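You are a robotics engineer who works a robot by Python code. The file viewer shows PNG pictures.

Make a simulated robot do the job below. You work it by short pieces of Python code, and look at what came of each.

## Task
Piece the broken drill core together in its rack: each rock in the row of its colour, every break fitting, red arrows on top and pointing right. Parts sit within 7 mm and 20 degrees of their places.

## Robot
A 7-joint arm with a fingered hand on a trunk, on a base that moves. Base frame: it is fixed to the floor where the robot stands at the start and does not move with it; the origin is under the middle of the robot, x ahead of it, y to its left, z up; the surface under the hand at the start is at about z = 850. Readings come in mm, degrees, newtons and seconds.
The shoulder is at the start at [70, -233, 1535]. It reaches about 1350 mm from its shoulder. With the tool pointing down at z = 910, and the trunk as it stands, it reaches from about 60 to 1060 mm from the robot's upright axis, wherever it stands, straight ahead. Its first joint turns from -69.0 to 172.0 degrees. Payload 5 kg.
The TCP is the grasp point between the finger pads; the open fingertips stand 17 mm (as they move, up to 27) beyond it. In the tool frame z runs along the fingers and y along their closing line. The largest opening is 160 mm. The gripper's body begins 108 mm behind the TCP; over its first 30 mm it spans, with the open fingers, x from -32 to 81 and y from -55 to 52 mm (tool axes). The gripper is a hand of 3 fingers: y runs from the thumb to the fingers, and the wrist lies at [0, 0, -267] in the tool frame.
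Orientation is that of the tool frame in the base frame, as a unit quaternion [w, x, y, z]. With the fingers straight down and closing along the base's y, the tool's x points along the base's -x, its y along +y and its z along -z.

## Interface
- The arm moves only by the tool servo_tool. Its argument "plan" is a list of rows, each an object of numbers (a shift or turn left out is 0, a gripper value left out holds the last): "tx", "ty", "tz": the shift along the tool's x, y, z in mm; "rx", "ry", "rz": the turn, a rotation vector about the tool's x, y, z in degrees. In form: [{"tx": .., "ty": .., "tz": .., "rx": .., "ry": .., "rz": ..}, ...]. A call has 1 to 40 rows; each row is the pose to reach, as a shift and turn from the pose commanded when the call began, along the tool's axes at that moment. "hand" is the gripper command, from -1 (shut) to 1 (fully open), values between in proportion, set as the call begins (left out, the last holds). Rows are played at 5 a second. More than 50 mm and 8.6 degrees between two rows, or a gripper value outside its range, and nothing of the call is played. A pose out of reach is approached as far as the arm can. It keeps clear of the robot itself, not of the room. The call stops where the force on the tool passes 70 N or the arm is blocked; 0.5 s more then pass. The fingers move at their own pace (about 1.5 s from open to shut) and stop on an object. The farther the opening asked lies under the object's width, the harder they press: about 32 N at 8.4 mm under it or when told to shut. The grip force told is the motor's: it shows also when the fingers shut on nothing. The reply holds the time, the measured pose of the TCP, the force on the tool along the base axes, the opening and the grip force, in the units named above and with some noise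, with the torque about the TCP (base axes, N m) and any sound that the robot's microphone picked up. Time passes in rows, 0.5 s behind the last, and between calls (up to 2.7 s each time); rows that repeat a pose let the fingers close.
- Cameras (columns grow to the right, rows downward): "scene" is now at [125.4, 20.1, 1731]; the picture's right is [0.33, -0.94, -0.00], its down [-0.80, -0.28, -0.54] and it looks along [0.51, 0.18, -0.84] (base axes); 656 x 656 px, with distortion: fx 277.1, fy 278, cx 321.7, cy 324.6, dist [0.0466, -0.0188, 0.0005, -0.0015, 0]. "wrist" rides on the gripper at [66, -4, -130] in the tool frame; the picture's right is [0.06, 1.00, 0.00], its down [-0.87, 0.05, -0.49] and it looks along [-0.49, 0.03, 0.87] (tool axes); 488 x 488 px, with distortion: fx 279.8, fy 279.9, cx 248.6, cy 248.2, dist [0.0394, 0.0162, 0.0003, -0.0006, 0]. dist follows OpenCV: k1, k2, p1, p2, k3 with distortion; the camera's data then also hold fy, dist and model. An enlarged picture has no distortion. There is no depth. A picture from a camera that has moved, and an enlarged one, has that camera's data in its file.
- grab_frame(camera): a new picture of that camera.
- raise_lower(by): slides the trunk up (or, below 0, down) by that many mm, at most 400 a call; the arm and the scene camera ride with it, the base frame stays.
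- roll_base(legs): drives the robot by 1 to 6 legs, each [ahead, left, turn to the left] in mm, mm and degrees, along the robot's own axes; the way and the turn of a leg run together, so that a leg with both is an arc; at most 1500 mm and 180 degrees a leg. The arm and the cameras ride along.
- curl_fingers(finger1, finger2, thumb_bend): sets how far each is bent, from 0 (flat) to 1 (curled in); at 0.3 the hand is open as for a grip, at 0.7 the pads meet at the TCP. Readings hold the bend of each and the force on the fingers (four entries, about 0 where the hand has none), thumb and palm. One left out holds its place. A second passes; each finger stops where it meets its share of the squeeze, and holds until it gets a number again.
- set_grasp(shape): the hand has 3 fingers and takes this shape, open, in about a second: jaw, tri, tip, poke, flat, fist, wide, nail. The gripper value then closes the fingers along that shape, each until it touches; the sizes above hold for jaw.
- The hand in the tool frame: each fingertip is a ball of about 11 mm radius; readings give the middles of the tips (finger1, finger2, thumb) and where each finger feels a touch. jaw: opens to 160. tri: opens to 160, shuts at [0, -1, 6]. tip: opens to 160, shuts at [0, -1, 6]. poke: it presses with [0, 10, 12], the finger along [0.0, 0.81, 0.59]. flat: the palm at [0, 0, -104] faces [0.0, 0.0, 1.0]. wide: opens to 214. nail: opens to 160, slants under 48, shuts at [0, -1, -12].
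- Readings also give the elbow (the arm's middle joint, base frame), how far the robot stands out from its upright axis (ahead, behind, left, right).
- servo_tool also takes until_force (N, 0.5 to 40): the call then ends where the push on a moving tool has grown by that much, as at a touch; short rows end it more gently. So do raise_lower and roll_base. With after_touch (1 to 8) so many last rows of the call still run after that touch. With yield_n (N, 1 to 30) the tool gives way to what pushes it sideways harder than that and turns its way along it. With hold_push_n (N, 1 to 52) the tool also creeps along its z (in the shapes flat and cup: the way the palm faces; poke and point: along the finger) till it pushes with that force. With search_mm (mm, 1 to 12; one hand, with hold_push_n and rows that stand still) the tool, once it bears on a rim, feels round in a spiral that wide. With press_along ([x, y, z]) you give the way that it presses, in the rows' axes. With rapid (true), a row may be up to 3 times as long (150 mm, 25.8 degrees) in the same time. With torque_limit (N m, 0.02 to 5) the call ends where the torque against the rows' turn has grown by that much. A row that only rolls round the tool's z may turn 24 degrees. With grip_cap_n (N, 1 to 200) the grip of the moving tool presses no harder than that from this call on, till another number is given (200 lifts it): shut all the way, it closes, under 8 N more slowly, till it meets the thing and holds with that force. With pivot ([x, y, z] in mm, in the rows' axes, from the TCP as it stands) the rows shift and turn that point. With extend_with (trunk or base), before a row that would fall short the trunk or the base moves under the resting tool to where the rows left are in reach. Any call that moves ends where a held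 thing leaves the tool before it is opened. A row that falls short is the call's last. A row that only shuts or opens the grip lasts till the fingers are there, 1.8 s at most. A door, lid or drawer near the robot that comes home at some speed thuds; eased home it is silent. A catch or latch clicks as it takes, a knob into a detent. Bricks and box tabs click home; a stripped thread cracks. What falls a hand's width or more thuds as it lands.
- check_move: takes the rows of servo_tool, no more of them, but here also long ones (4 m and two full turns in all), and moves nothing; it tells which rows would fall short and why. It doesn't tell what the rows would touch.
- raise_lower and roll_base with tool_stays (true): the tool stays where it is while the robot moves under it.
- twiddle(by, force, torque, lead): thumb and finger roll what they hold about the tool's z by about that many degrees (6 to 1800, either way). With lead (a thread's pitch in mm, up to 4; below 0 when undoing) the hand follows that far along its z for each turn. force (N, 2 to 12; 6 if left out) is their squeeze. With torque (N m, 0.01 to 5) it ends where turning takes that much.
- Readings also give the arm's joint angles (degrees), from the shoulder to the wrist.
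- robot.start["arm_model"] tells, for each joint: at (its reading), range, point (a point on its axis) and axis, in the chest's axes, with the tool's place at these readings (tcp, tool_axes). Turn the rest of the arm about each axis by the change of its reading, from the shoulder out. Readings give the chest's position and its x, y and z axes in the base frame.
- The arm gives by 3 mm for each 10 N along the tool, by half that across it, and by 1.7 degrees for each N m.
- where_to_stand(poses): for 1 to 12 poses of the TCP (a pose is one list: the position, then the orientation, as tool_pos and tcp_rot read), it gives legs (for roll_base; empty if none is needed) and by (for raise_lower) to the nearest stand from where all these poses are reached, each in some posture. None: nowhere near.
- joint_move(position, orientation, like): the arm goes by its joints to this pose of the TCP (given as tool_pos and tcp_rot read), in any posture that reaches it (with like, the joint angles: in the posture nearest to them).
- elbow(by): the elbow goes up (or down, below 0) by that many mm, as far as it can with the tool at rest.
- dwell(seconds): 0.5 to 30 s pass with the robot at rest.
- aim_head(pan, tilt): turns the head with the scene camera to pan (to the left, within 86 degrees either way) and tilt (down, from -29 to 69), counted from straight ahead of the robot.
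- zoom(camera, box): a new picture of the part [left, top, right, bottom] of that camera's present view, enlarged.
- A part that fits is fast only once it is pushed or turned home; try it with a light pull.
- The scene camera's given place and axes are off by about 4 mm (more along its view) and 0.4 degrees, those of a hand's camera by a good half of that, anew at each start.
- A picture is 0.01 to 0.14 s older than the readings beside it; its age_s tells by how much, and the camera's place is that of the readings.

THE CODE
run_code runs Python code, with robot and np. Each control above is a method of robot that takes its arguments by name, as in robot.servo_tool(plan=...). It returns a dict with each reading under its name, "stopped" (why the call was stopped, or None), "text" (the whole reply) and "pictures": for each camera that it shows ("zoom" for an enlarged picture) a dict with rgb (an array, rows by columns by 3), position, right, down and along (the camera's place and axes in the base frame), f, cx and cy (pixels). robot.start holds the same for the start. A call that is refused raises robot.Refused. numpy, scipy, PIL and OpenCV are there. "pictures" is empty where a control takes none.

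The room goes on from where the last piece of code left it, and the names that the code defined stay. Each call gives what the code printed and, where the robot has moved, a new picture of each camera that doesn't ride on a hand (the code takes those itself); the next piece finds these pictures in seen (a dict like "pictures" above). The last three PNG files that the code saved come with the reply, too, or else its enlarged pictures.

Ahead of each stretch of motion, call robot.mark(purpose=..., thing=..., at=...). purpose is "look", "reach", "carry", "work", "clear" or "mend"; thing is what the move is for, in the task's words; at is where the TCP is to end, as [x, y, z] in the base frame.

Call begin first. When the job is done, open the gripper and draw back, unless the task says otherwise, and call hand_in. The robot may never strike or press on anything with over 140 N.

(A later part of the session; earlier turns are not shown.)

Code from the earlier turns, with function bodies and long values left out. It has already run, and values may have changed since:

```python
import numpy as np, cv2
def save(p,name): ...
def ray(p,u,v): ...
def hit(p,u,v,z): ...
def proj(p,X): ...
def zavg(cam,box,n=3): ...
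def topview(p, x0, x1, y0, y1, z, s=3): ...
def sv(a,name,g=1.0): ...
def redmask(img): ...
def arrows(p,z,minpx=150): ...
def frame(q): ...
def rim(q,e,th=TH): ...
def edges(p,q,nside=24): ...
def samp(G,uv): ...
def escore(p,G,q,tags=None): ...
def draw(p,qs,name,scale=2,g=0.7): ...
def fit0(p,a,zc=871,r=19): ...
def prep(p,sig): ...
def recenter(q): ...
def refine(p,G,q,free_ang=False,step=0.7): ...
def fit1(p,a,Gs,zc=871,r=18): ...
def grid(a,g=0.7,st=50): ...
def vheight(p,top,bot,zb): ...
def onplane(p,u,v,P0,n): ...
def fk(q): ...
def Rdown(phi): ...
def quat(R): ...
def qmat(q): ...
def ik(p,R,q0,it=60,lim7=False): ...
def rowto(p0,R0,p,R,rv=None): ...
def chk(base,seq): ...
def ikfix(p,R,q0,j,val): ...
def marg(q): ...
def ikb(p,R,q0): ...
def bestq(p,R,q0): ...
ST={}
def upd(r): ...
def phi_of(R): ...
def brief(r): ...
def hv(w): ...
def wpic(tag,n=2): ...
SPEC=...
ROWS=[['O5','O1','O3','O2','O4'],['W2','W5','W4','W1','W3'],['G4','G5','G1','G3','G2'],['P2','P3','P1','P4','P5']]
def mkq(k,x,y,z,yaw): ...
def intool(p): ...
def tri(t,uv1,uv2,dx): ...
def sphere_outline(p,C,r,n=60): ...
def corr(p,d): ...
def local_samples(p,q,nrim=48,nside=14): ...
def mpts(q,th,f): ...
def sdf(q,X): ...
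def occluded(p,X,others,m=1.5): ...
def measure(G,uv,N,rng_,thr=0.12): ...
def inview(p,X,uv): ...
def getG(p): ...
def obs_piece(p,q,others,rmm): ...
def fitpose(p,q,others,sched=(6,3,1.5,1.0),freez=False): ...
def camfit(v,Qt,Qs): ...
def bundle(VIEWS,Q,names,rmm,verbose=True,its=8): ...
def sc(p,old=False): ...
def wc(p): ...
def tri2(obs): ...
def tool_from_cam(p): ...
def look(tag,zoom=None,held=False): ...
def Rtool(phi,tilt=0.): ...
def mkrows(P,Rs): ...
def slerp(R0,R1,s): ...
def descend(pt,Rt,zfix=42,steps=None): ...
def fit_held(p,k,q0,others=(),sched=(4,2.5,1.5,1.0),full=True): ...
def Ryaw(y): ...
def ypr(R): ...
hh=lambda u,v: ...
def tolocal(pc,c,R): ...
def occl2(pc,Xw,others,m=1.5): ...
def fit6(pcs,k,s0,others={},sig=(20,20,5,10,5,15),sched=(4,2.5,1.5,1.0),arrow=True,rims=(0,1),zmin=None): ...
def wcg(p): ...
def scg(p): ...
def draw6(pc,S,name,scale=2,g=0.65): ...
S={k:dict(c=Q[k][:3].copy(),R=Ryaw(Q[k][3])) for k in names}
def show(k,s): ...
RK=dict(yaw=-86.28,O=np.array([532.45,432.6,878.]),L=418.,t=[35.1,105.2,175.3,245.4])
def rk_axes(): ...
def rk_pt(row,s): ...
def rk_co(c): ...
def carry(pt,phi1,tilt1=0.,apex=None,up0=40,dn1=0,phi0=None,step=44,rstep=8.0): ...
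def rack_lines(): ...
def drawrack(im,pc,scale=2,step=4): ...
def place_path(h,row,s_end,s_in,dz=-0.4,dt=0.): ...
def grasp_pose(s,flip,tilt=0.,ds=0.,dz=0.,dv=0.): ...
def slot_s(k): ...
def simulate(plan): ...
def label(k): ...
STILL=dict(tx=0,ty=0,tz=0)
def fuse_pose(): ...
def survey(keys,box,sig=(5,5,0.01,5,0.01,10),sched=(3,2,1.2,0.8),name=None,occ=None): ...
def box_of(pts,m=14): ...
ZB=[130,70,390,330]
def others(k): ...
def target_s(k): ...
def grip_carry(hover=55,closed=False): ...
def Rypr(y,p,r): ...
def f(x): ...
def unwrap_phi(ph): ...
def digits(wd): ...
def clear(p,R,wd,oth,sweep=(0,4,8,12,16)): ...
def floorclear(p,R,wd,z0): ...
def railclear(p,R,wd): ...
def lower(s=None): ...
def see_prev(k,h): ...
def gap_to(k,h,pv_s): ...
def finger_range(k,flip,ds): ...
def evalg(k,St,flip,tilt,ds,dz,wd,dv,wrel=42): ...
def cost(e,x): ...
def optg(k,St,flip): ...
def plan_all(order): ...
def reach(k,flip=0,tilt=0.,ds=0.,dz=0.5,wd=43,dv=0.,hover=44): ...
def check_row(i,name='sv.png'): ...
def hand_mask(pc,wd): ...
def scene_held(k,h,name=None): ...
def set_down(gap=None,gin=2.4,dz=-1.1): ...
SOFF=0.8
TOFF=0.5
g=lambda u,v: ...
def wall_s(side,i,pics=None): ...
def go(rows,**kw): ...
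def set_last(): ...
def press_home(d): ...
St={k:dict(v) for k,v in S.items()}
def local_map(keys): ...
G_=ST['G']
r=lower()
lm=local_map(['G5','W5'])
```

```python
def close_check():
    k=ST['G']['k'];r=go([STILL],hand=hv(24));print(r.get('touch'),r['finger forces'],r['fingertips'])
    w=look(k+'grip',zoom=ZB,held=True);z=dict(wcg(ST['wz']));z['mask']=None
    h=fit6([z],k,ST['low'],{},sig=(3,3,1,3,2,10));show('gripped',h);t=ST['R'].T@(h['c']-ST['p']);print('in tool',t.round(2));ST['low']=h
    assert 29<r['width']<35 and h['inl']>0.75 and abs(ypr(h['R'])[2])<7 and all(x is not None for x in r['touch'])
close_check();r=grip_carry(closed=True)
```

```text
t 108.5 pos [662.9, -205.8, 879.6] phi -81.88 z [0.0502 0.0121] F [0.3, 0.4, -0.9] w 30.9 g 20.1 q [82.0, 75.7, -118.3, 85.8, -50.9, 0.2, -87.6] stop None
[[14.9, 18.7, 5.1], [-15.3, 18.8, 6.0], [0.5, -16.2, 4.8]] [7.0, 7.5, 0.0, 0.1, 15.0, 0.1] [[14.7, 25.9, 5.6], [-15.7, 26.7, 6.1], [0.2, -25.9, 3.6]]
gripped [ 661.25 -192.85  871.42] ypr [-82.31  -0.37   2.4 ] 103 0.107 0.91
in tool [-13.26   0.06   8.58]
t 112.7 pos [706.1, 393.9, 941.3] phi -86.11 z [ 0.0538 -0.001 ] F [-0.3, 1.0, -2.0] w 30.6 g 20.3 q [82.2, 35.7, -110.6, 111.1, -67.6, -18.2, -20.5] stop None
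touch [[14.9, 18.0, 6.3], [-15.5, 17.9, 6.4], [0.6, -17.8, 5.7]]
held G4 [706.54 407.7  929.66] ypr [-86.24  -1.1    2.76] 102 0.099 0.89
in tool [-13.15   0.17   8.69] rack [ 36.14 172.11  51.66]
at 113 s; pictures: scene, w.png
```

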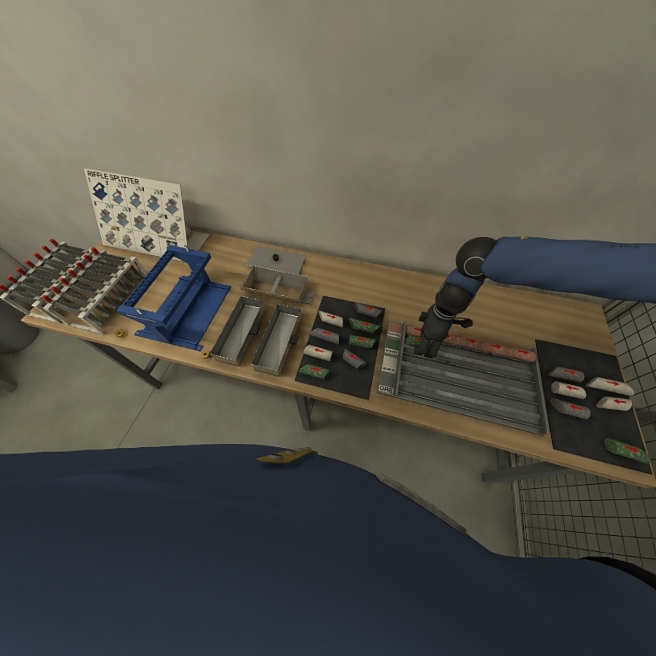

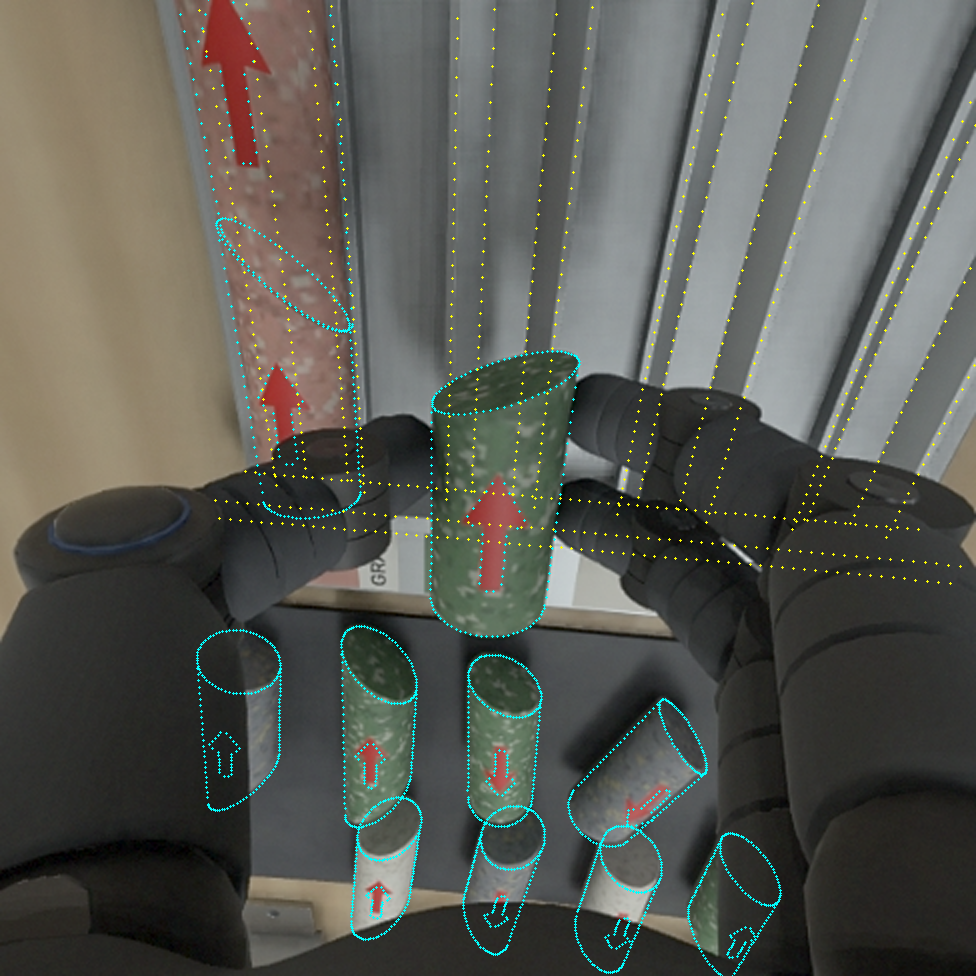

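```python
r=set_down(gap=1.5)
```

```text
held: wrist [ 36.14 172.11  53.07] scene [ 36.86 171.73  53.04] 22 1.0 
t 115.2 pos [710.1, 393.8, 887.6] phi -86.19 z [0.0066 0.0158] F [0.6, -0.6, 2.2] w 30.6 g 19.8 q [78.2, 34.8, -110.9, 105.1, -64.5, -16.7, -25.7] stop None
set G4 [710.3  406.04 879.1 ] ypr [-86.31   0.04   0.16] 102 0.103 0.88
rack wrist [ 38.04 175.75   1.1 ] scene [ 36.13 175.33   0.27] 32 aim s 36.5  in tool [-13.12   0.11   8.6 ] tilt 0.5 [9.4, 8.9, 0.0, 0.0, 19.6, 0.0]
at 115 s; pictures: scene, sv.png, set.png
```

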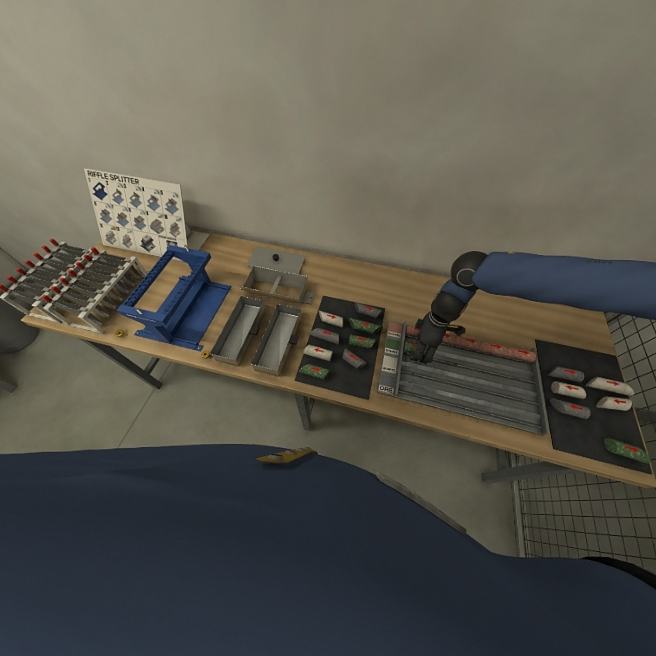

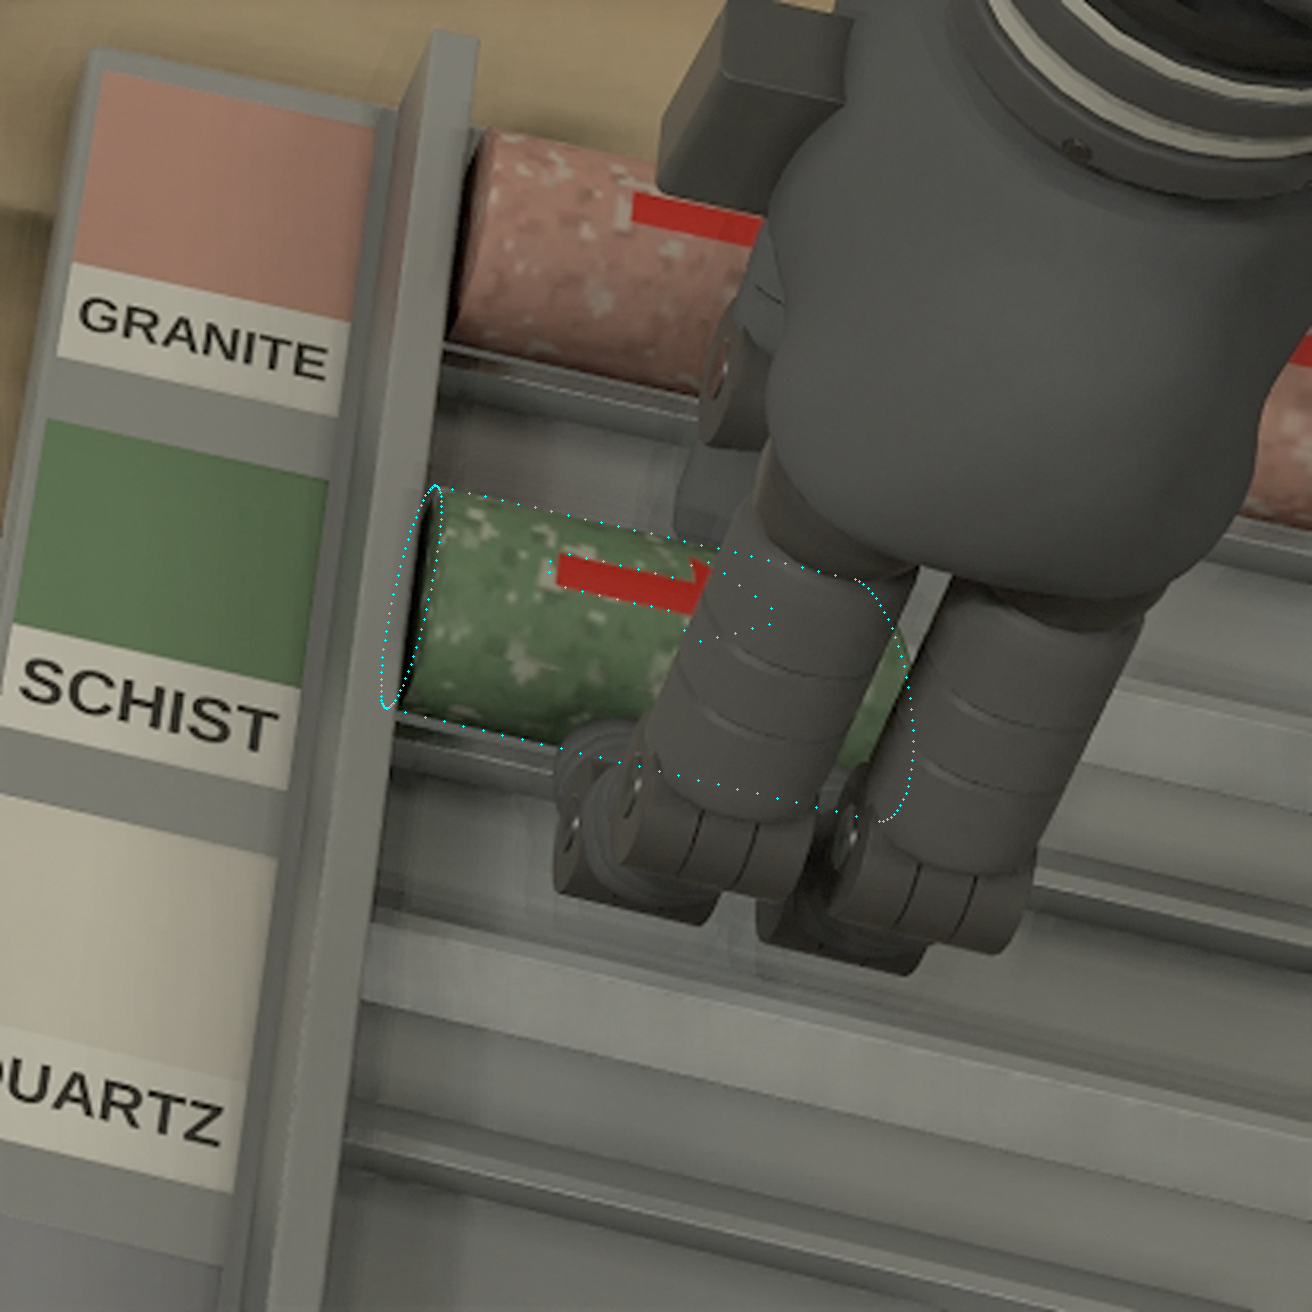

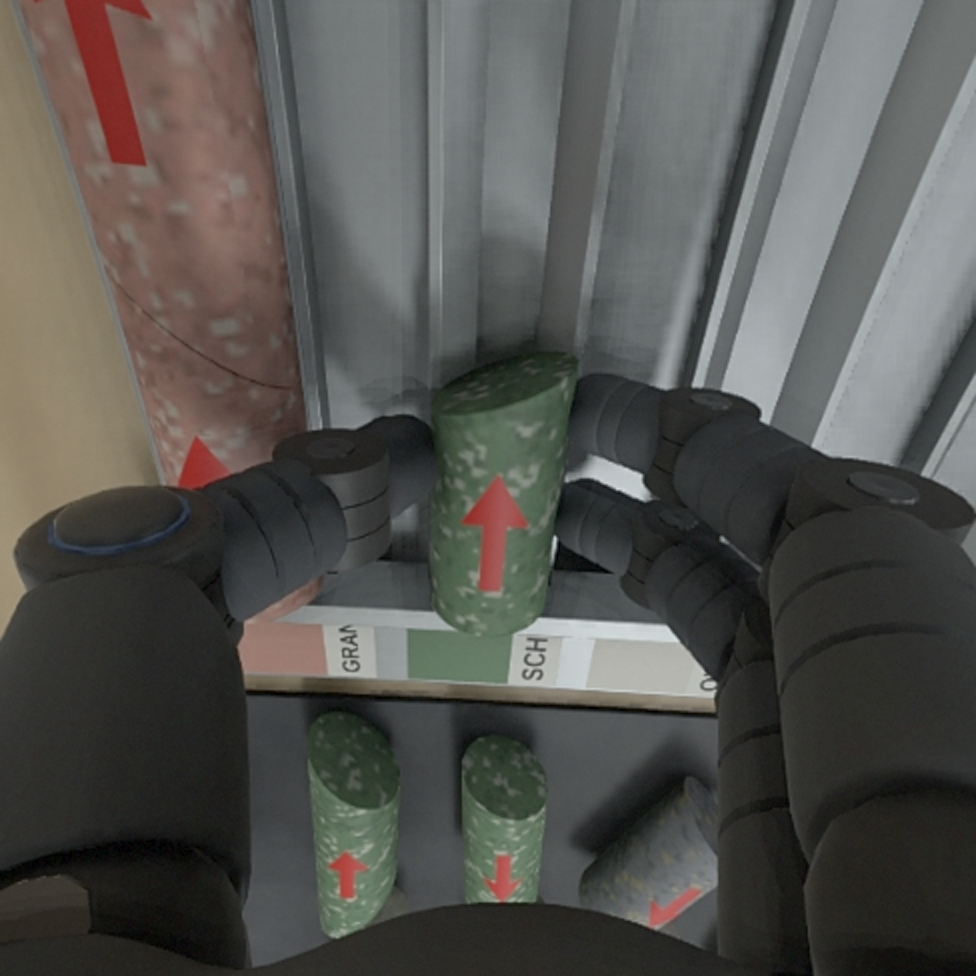

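```python
S['G4']['c']=rk_pt(2,37.4)
r=reach('G5',0,wd=43.5);print(r['elbow'],r['stands out']);r=lower();r=grip_carry()
```

```text
t 120.7 pos [585.9, -194.2, 919.5] phi -90.97 z [-0.0014 -0.0014] F [0.6, -0.2, 0.3] w 43.5 g 0.1 q [84.6, 83.2, -116.6, 96.0, -58.4, -4.3, -77.5] stop None
  G4 s 37.62 dt 0.13 yaw 0.1 roll 0.4 gap 2.62 72 0.94
[225.2, -244.8, 1513.0] [611.0, 280.0, 280.0, 871.0]
map G5 [ 585.62 -194.99  871.23] ypr [-90.99   0.     0.  ] None 0 0
seen G5 [ 587.23 -193.03  871.42] ypr [-91.09   0.     0.02] 74 0.063 0.93
t 123.0 pos [585.0, -193.6, 877.4] phi -90.97 z [-0.0043 -0.0042] F [-0.1, -0.5, 0.6] w 43.5 g 0.1 q [80.5, 80.7, -117.5, 93.3, -53.4, -4.1, -77.5] stop None
in tool [-0.09 -0.2   6.16] want [-0.  -0.7  6. ] roll 0.0 inl 0.84 fingerF [0.0, 0.0, 0.1, 0.1, 0.0, 0.1] None
t 127.9 pos [713.1, 332.6, 943.0] phi -86.35 z [0.0039 0.01  ] F [0.5, 0.2, -2.1] w 31.4 g 19.2 q [82.3, 41.4, -109.7, 109.6, -67.9, -13.9, -27.3] stop None
touch [[14.4, 17.0, 5.7], [-15.0, 17.6, 5.5], [-0.2, -18.4, 3.6]]
held G5 [713.62 333.54 937.4 ] ypr [-86.45   1.06   1.21] 103 0.07 0.81
in tool [-0.16 -0.33  6.17] rack [110.6  174.36  59.4 ]
at 128 s; pictures: scene, sv.png, low.png, w.png
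```

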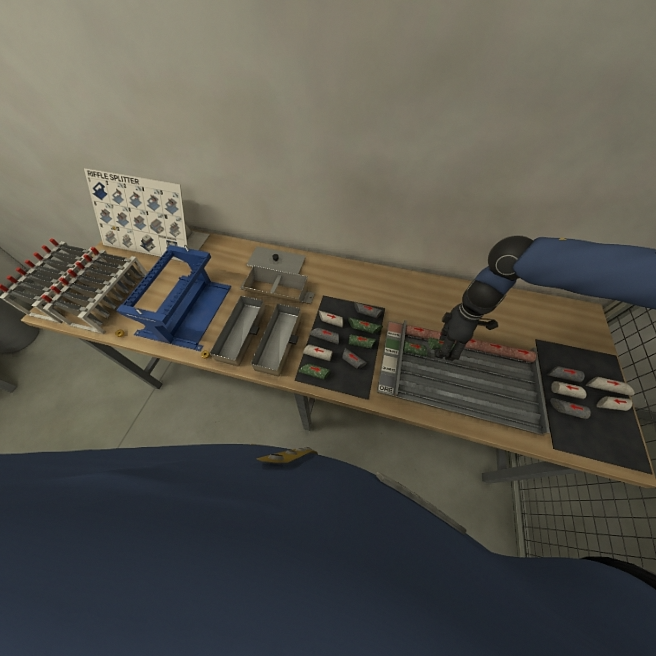

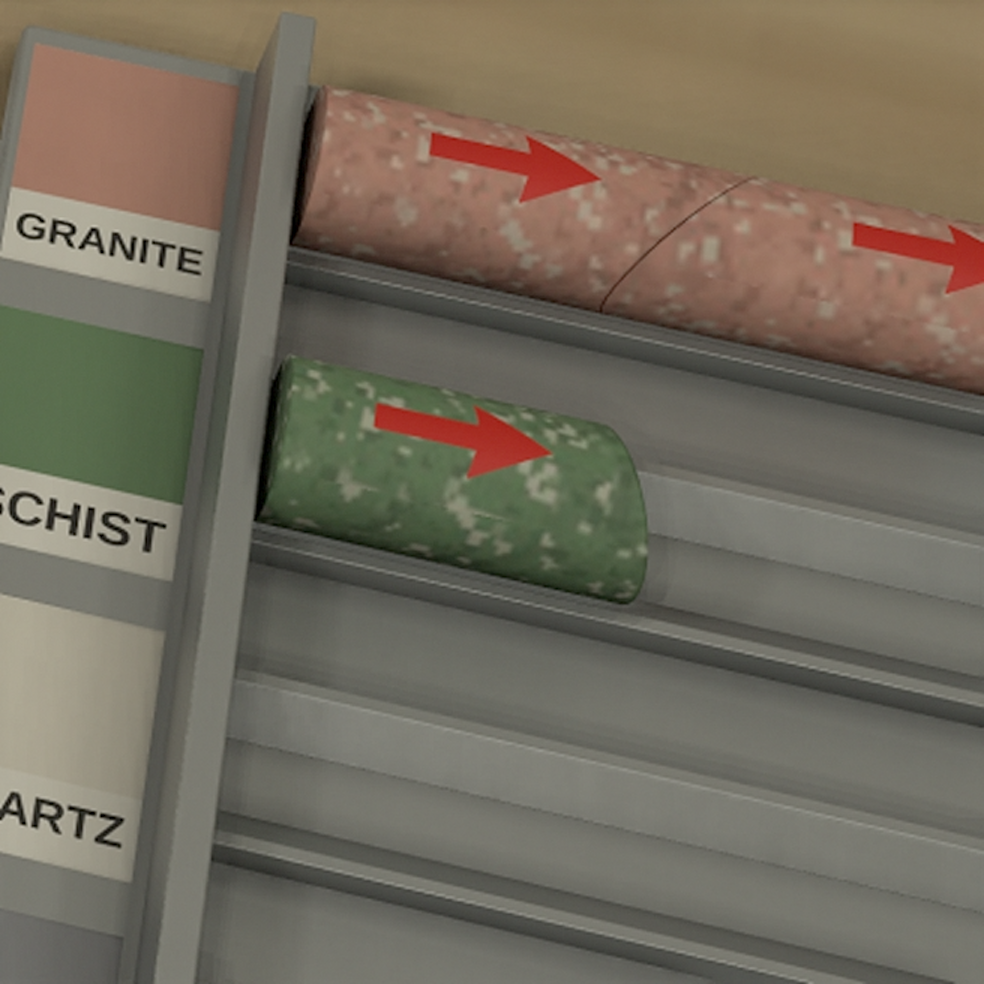

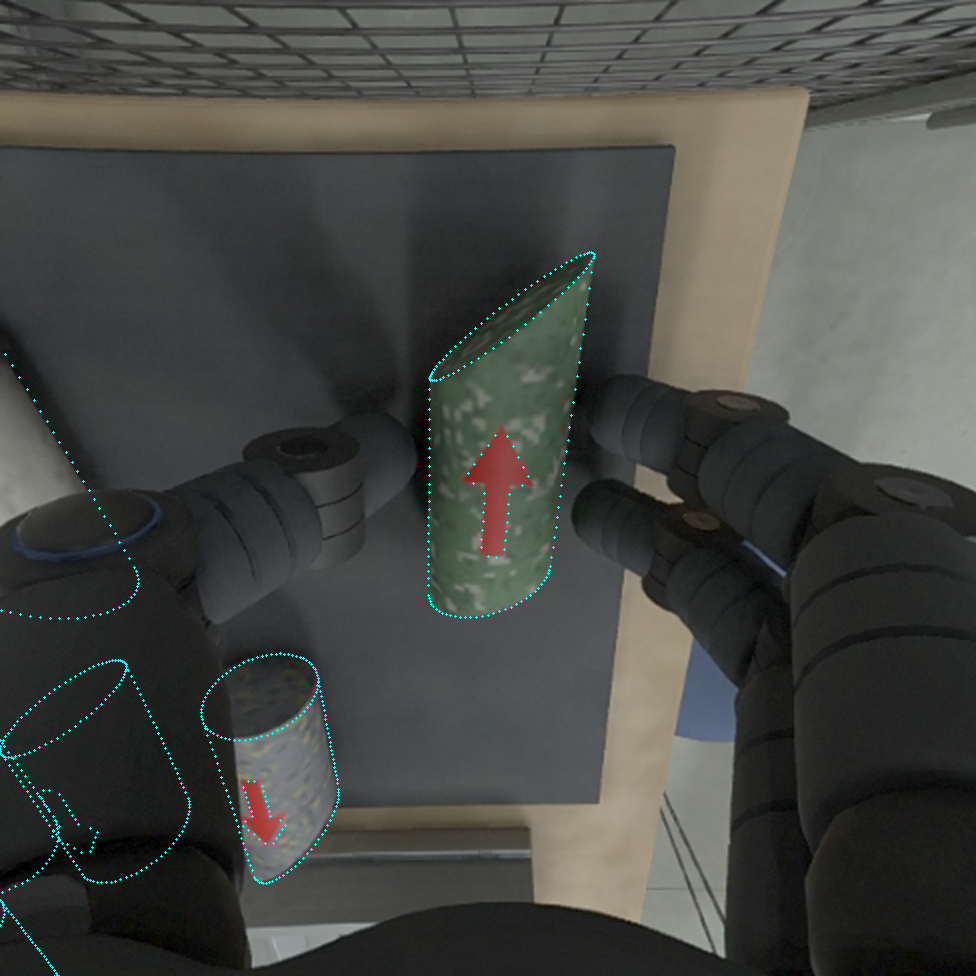

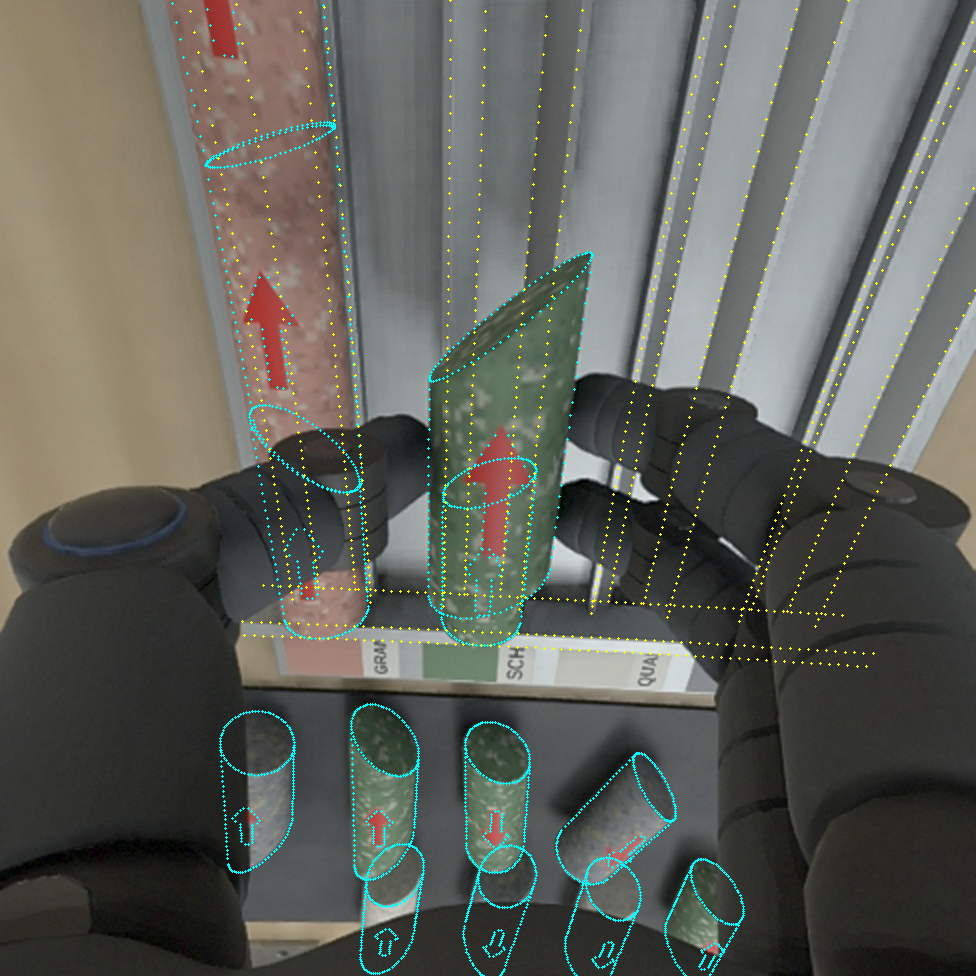

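```python
r=set_down(gap=-0.6)
St={k:dict(v) for k,v in S.items()}
for x in[(-6,-8,2.5,42,-1),(-6,-10,3,42,-1),(-5,-12,3,41.5,-0.8),(-7,-8,3.2,42,-1)]: print('G1',x,evalg('G1',St,0,*x))
```

```text
held: wrist [110.6  174.36  59.41] scene [110.48 173.49  59.34] 35 0.86 ('prev', array([ 37.38, 175.46,   0.  ]), 88, 0.88)
t 130.3 pos [714.4, 334.0, 885.0] phi -85.86 z [-0.0165 -0.0147] F [2.0, -0.7, 7.0] w 31.2 g 19.7 q [78.9, 38.7, -111.5, 104.3, -65.5, -15.1, -30.2] stop None
set G5 [715.92 333.2  879.56] ypr [-85.98   0.01   0.26] 102 0.07 0.83
rack wrist [111.1  176.63   1.56] scene [111.39 175.64   0.24] 37 aim s 109.52 ('prev', array([ 37.43, 175.39,  -0.  ])) in tool [-0.08 -0.42  5.85] tilt -0.9 [10.4, 8.5, 0.0, 0.1, 19.4, 0.1]
G1 (-6, -8, 2.5, 42, -1) {'own': (2.3, 3.8), 'nb': (0.8, 4.6), 'fl': 2.7, 'nb2': (71.5, 1.6), 'rl': (6.0, 1.5, 2.6), 'end': 11.9}
G1 (-6, -10, 3, 42, -1) {'own': (2.4, 3.8), 'nb': (1.2, 5.0), 'fl': 3.2, 'nb2': (71.5, 1.9), 'rl': (6.4, 1.9, 3.1), 'end': 9.9}
G1 (-5, -12, 3, 41.5, -0.8) {'own': (2.3, 3.4), 'nb': (0.7, 6.1), 'fl': 3.9, 'nb2': (71.5, 2.4), 'rl': (6.0, 2.3, 3.6), 'end': 7.9}
G1 (-7, -8, 3.2, 42, -1) {'own': (2.5, 3.8), 'nb': (1.8, 4.4), 'fl': 2.8, 'nb2': (71.5, 1.4), 'rl': (6.9, 1.7, 2.8), 'end': 11.9}
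at 130 s; pictures: scene, sv.png, set.png
```

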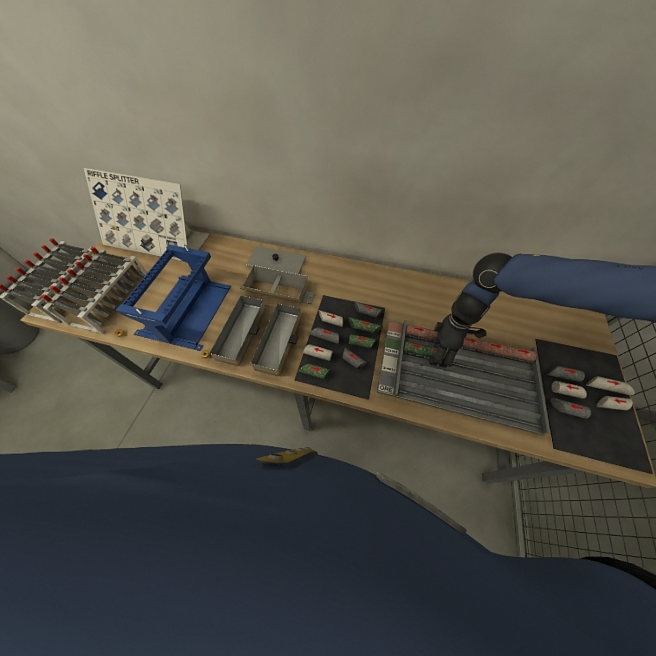

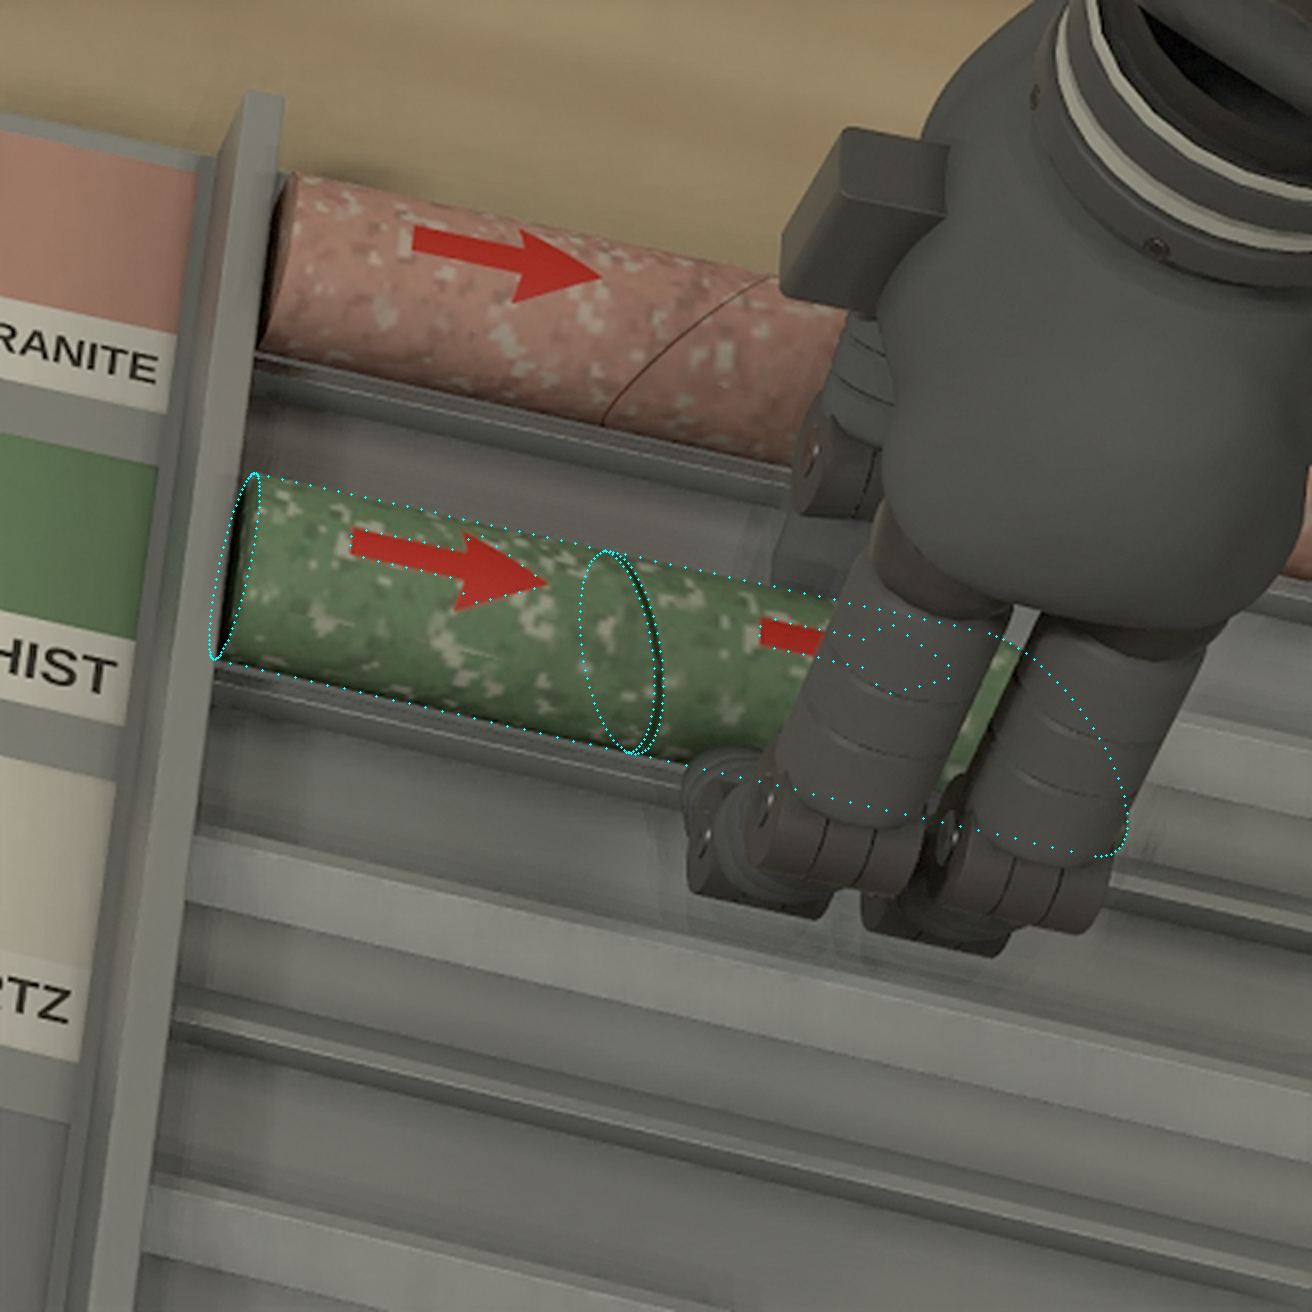

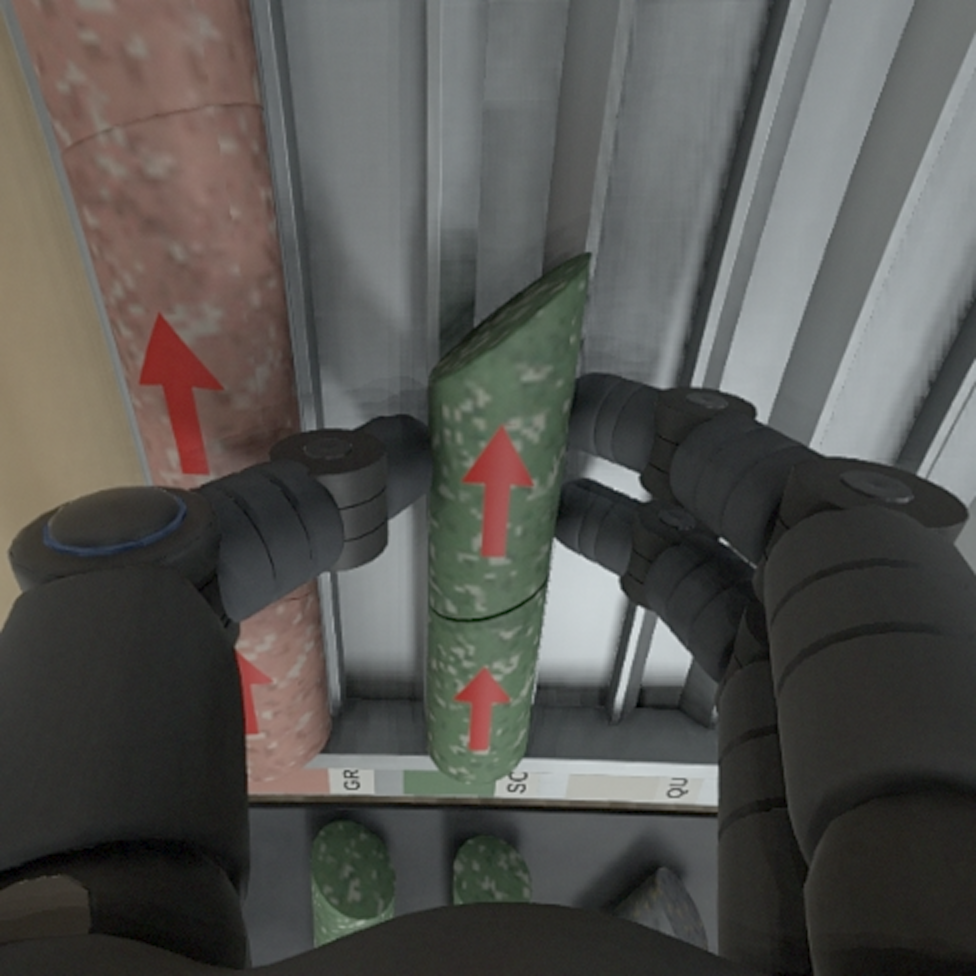

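```python
def press_home(d):
    es,et=rk_axes();k=ST['G']['k'];p0=ST['p'];up=max(0,ST['r']['ft_force'][2]+2.2)*0.3+0.3;robot.mark(purpose='work',thing=label(k),at=(p0-es*d).round(1).tolist())
    r=go(mkrows([p0-es*d*0.4+[0,0,up],p0-es*d+[0,0,up],p0-es*d+[0,0,up-1.2]],[ST['R']]*3))
    w=look(k+'home',zoom=ZB,held=True)
    h0=dict(c=S[k]['c']-es*d,R=Ryaw(RK['yaw']));hs,pv=scene_held(k,h0);print('scene',rk_co(hs['c']).round(2),None if pv is None else (rk_co(pv['c']).round(2),round(gap_to(k,hs,pv),2)))
    S[k]=dict(c=hs['c']*[1,1,0]+[0,0,878],R=Ryaw(RK['yaw']));sv(cv2.resize(w['rgb'],None,fx=2,fy=2,interpolation=cv2.INTER_CUBIC),'set.png',0.65)
press_home(1.4)
def set_down(gap=None,gin=2.9,dz=0.0):
    k=ST['G']['k'];h=ST['h'];i,j,_=slot_s(k);es,et=rk_axes();tc=RK['t'][i]
    zt=ST['r']['tool_pos'][2]-ST['p'][2]+0.6;h=dict(h);h['c']=h['c']+[0,0,0.45*zt]
    h1=dict(h);h1['c']=h['c']-[0,0,0.9]
    hs,pv=scene_held(k,h1);cw,cs_=rk_co(h['c']),rk_co(hs['c'])
    print('held: wrist',cw.round(2),'scene',cs_.round(2),hs['n'],round(hs['inl'],2),'' if pv is None else ('prev',rk_co(pv['c']).round(2),pv['n'],round(pv['inl'],2)))
    good=hs['n']>=14 and hs['inl']>0.55 and abs(cs_[0]-cw[0])<3
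    if j:
        assert pv is not None and np.linalg.norm(pv['c']-S[ROWS[i][j-1]]['c'])<1.5,'previous piece moved?'
        pv=dict(c=(pv['c']+S[ROWS[i][j-1]]['c'])/2,R=Ryaw(RK['yaw']))
    s_now=0.75*cs_[0]+0.25*(cw[0]+SOFF) if good else cw[0]+SOFF
    t_now=0.35*cw[1]+0.65*(cs_[1]+TOFF) if good else cw[1]
    if gap is None: gap=1.0 if j==0 else -0.6
    if j:
        pc_=rk_co(pv['c']);dtp=np.clip(pc_[1]+TOFF-tc,-0.8,0.8);s_end=pc_[0]+(SPEC[ROWS[i][j-1]][2]+SPEC[k][2])/2+gap+(0.5*dtp-dtp)*np.tan(np.radians(SPEC[k][0]));dt=0.5*dtp
    else: s_end=gap+SPEC[k][2]/2;dt=0
    s_in=s_end+gin
    if j==4:
        slack=RK['L']-(s_end-gap+SPEC[k][2]/2);s_in=s_end-gap+slack/2;print('slack',round(slack,2));assert slack>2.4
    cnow=RK['O']+es*s_now+et*t_now+[0,0,cw[2]]
    Hc=ST['R'].T@(ST['h']['c']-ST['p']);HR=ST['R'].T@h['R'];Rt=Ryaw(RK['yaw'])@HR.T
    at=lambda s,z:ST['h']['c']+(rk_pt(i,s)+et*dt+[0,0,z]-cnow)-Rt@Hc
    p0,R0=ST['p'],ST['R'];H=p0[2]-at(s_in,0)[2]
    zs=[H-(H-39)*0.35,H-(H-39)*0.8,38,30,22,14,8,4.5];cs=[.45,.9,1,1,1,1,1,1]
    P=[np.r_[p0[:2]+(at(s_in,z)-p0)[:2]*c,at(s_in,z)[2]] for z,c in zip(zs,cs)];Rs=[slerp(R0,Rt,c) for c in cs]
    P+=[at(s_in+(s_end-s_in)*0.7,2.8),at(s_end,2.0),at(s_end,dz)];Rs+=[Rt]*3
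    r=go(mkrows(P,Rs))
    w=look(k+'set',zoom=ZB,held=True);z=dict(wcg(ST['wz']));z['mask']=None
    h=fit6([z],k,dict(c=ST['p']+ST['R']@Hc,R=ST['R']@HR),sig=(3,3,0.7,3,2,10),sched=(2,1.5,1));ST['h']=h;show('set '+k,h)
    h0=dict(h);h0['c']=h['c']*[1,1,0]+[0,0,878.2];hs,pv2=scene_held(k,h0,'sv.png')
    ST['gap']=None if pv2 is None else gap_to(k,hs,pv2)
    print('rack wrist',rk_co(h['c']).round(2),'scene',rk_co(hs['c']).round(2),hs['n'],'aim s',round(s_end,2),'' if pv2 is None else ('prev',rk_co(pv2['c']).round(2),'gap',round(ST['gap'],2)),'in tool',(ST['R'].T@(h['c']-ST['p'])).round(2),'tilt',np.degrees(np.arcsin(-ST['R'][2,1])).round(1),r['finger forces'])
    sv(cv2.resize(ST['w']['rgb'],None,fx=2,fy=2,interpolation=cv2.INTER_CUBIC),'set.png',0.65)
    S[k]=dict(c=(h['c']+es*SOFF*0.5+hs['c'])/2*[1,1,0]+[0,0,878],R=Ryaw(RK['yaw']))
    assert rk_co(h['c'])[2]<3 and abs(ypr(h['R'])[1])<2,'not seated'
    return r
```

```text
t 131.2 pos [714.5, 335.1, 885.4] phi -85.86 z [-0.0178 -0.0162] F [0.9, -2.2, 1.9] w 31.2 g 20.6 q [78.9, 38.7, -111.5, 104.5, -65.6, -15.1, -29.9] stop None
scene [110.   175.63  -0.06] (array([ 36.93, 175.27,  -0.  ]), 0.65)
at 131 s; pictures: scene, set.png
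```

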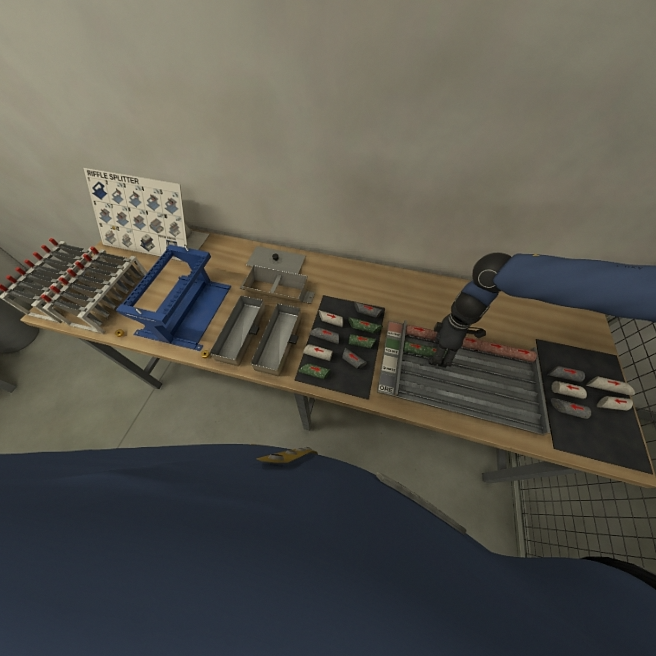

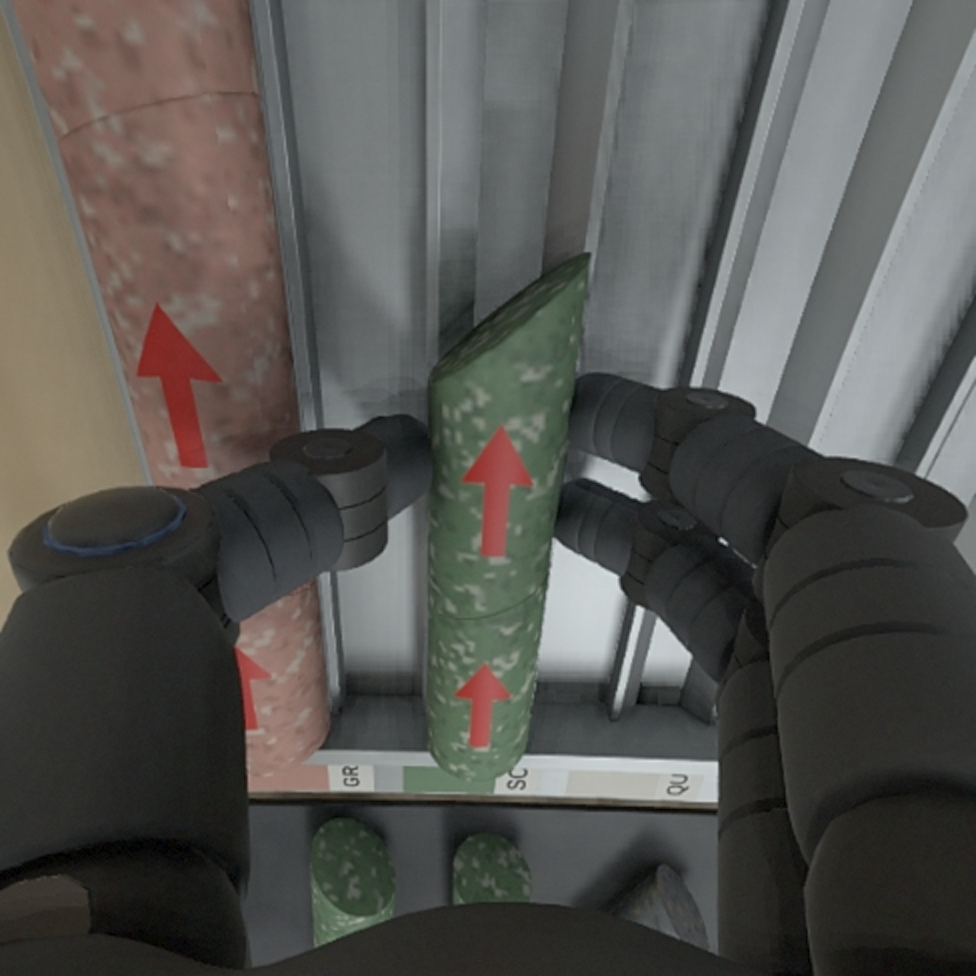

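```python
r=reach('G1',0,tilt=-6,ds=-8,dz=3,wd=42.3,dv=-0.9)
lm=local_map(['G1','G2','O1']);G_=ST['G'];print(evalg('G1',{**S,**lm},0,G_['tilt'],G_['ds'],G_['dz'],r['width'],G_['dv']))
r=lower()
```

```text
t 135.2 pos [747.7, 598.1, 922.3] phi -89.02 z [-0.1059 -0.0023] F [-0.7, 0.1, -0.5] w 40.7 g 0.1 q [81.2, 12.7, -109.1, 89.4, -70.5, -2.7, -14.4] stop None
  G4 s 36.61 dt -0.27 yaw 0.2 roll 0.5 gap 1.61 76 0.92
  G5 s 109.89 dt 0.32 yaw 0.7 roll 0.2 gap 0.78 72 0.97
G1 [ 1.16 -0.02 -0.04] [ 0.2 -0.   0.2] 186 0.95
G2 [ 1.24 -0.19 -0.08] [ 0.1 -0.   0.1] 94 0.99
O1 [0.99 0.2  0.03] [0.  0.  0.7] 89 0.88
{'own': (1.8, 3.1), 'nb': (1.4, 5.3), 'fl': 3.3, 'nb2': (71.5, 1.9), 'rl': (6.4, 1.9, 3.1), 'end': 11.9}
map G1 [747.94 590.78 871.23] ypr [-88.85   0.     0.  ] None 0 0
seen G1 [749.04 590.77 871.18] ypr [-88.67  -0.     0.1 ] 92 0.059 0.96
t 137.7 pos [748.4, 599.1, 880.3] phi -88.54 z [-0.1073 -0.0014] F [-0.5, 0.2, -0.4] w 40.7 g 0.3 q [78.5, 11.9, -110.5, 86.3, -68.3, -4.2, -17.1] stop None
in tool [ 8.27 -0.58  8.74] want [ 8.   -0.11  8.48] roll -0.0 inl 1.0 fingerF [0.1, 0.0, 0.0, 0.1, 0.0, 0.0] None
at 138 s; pictures: scene, w.png, sv.png, low.png
```

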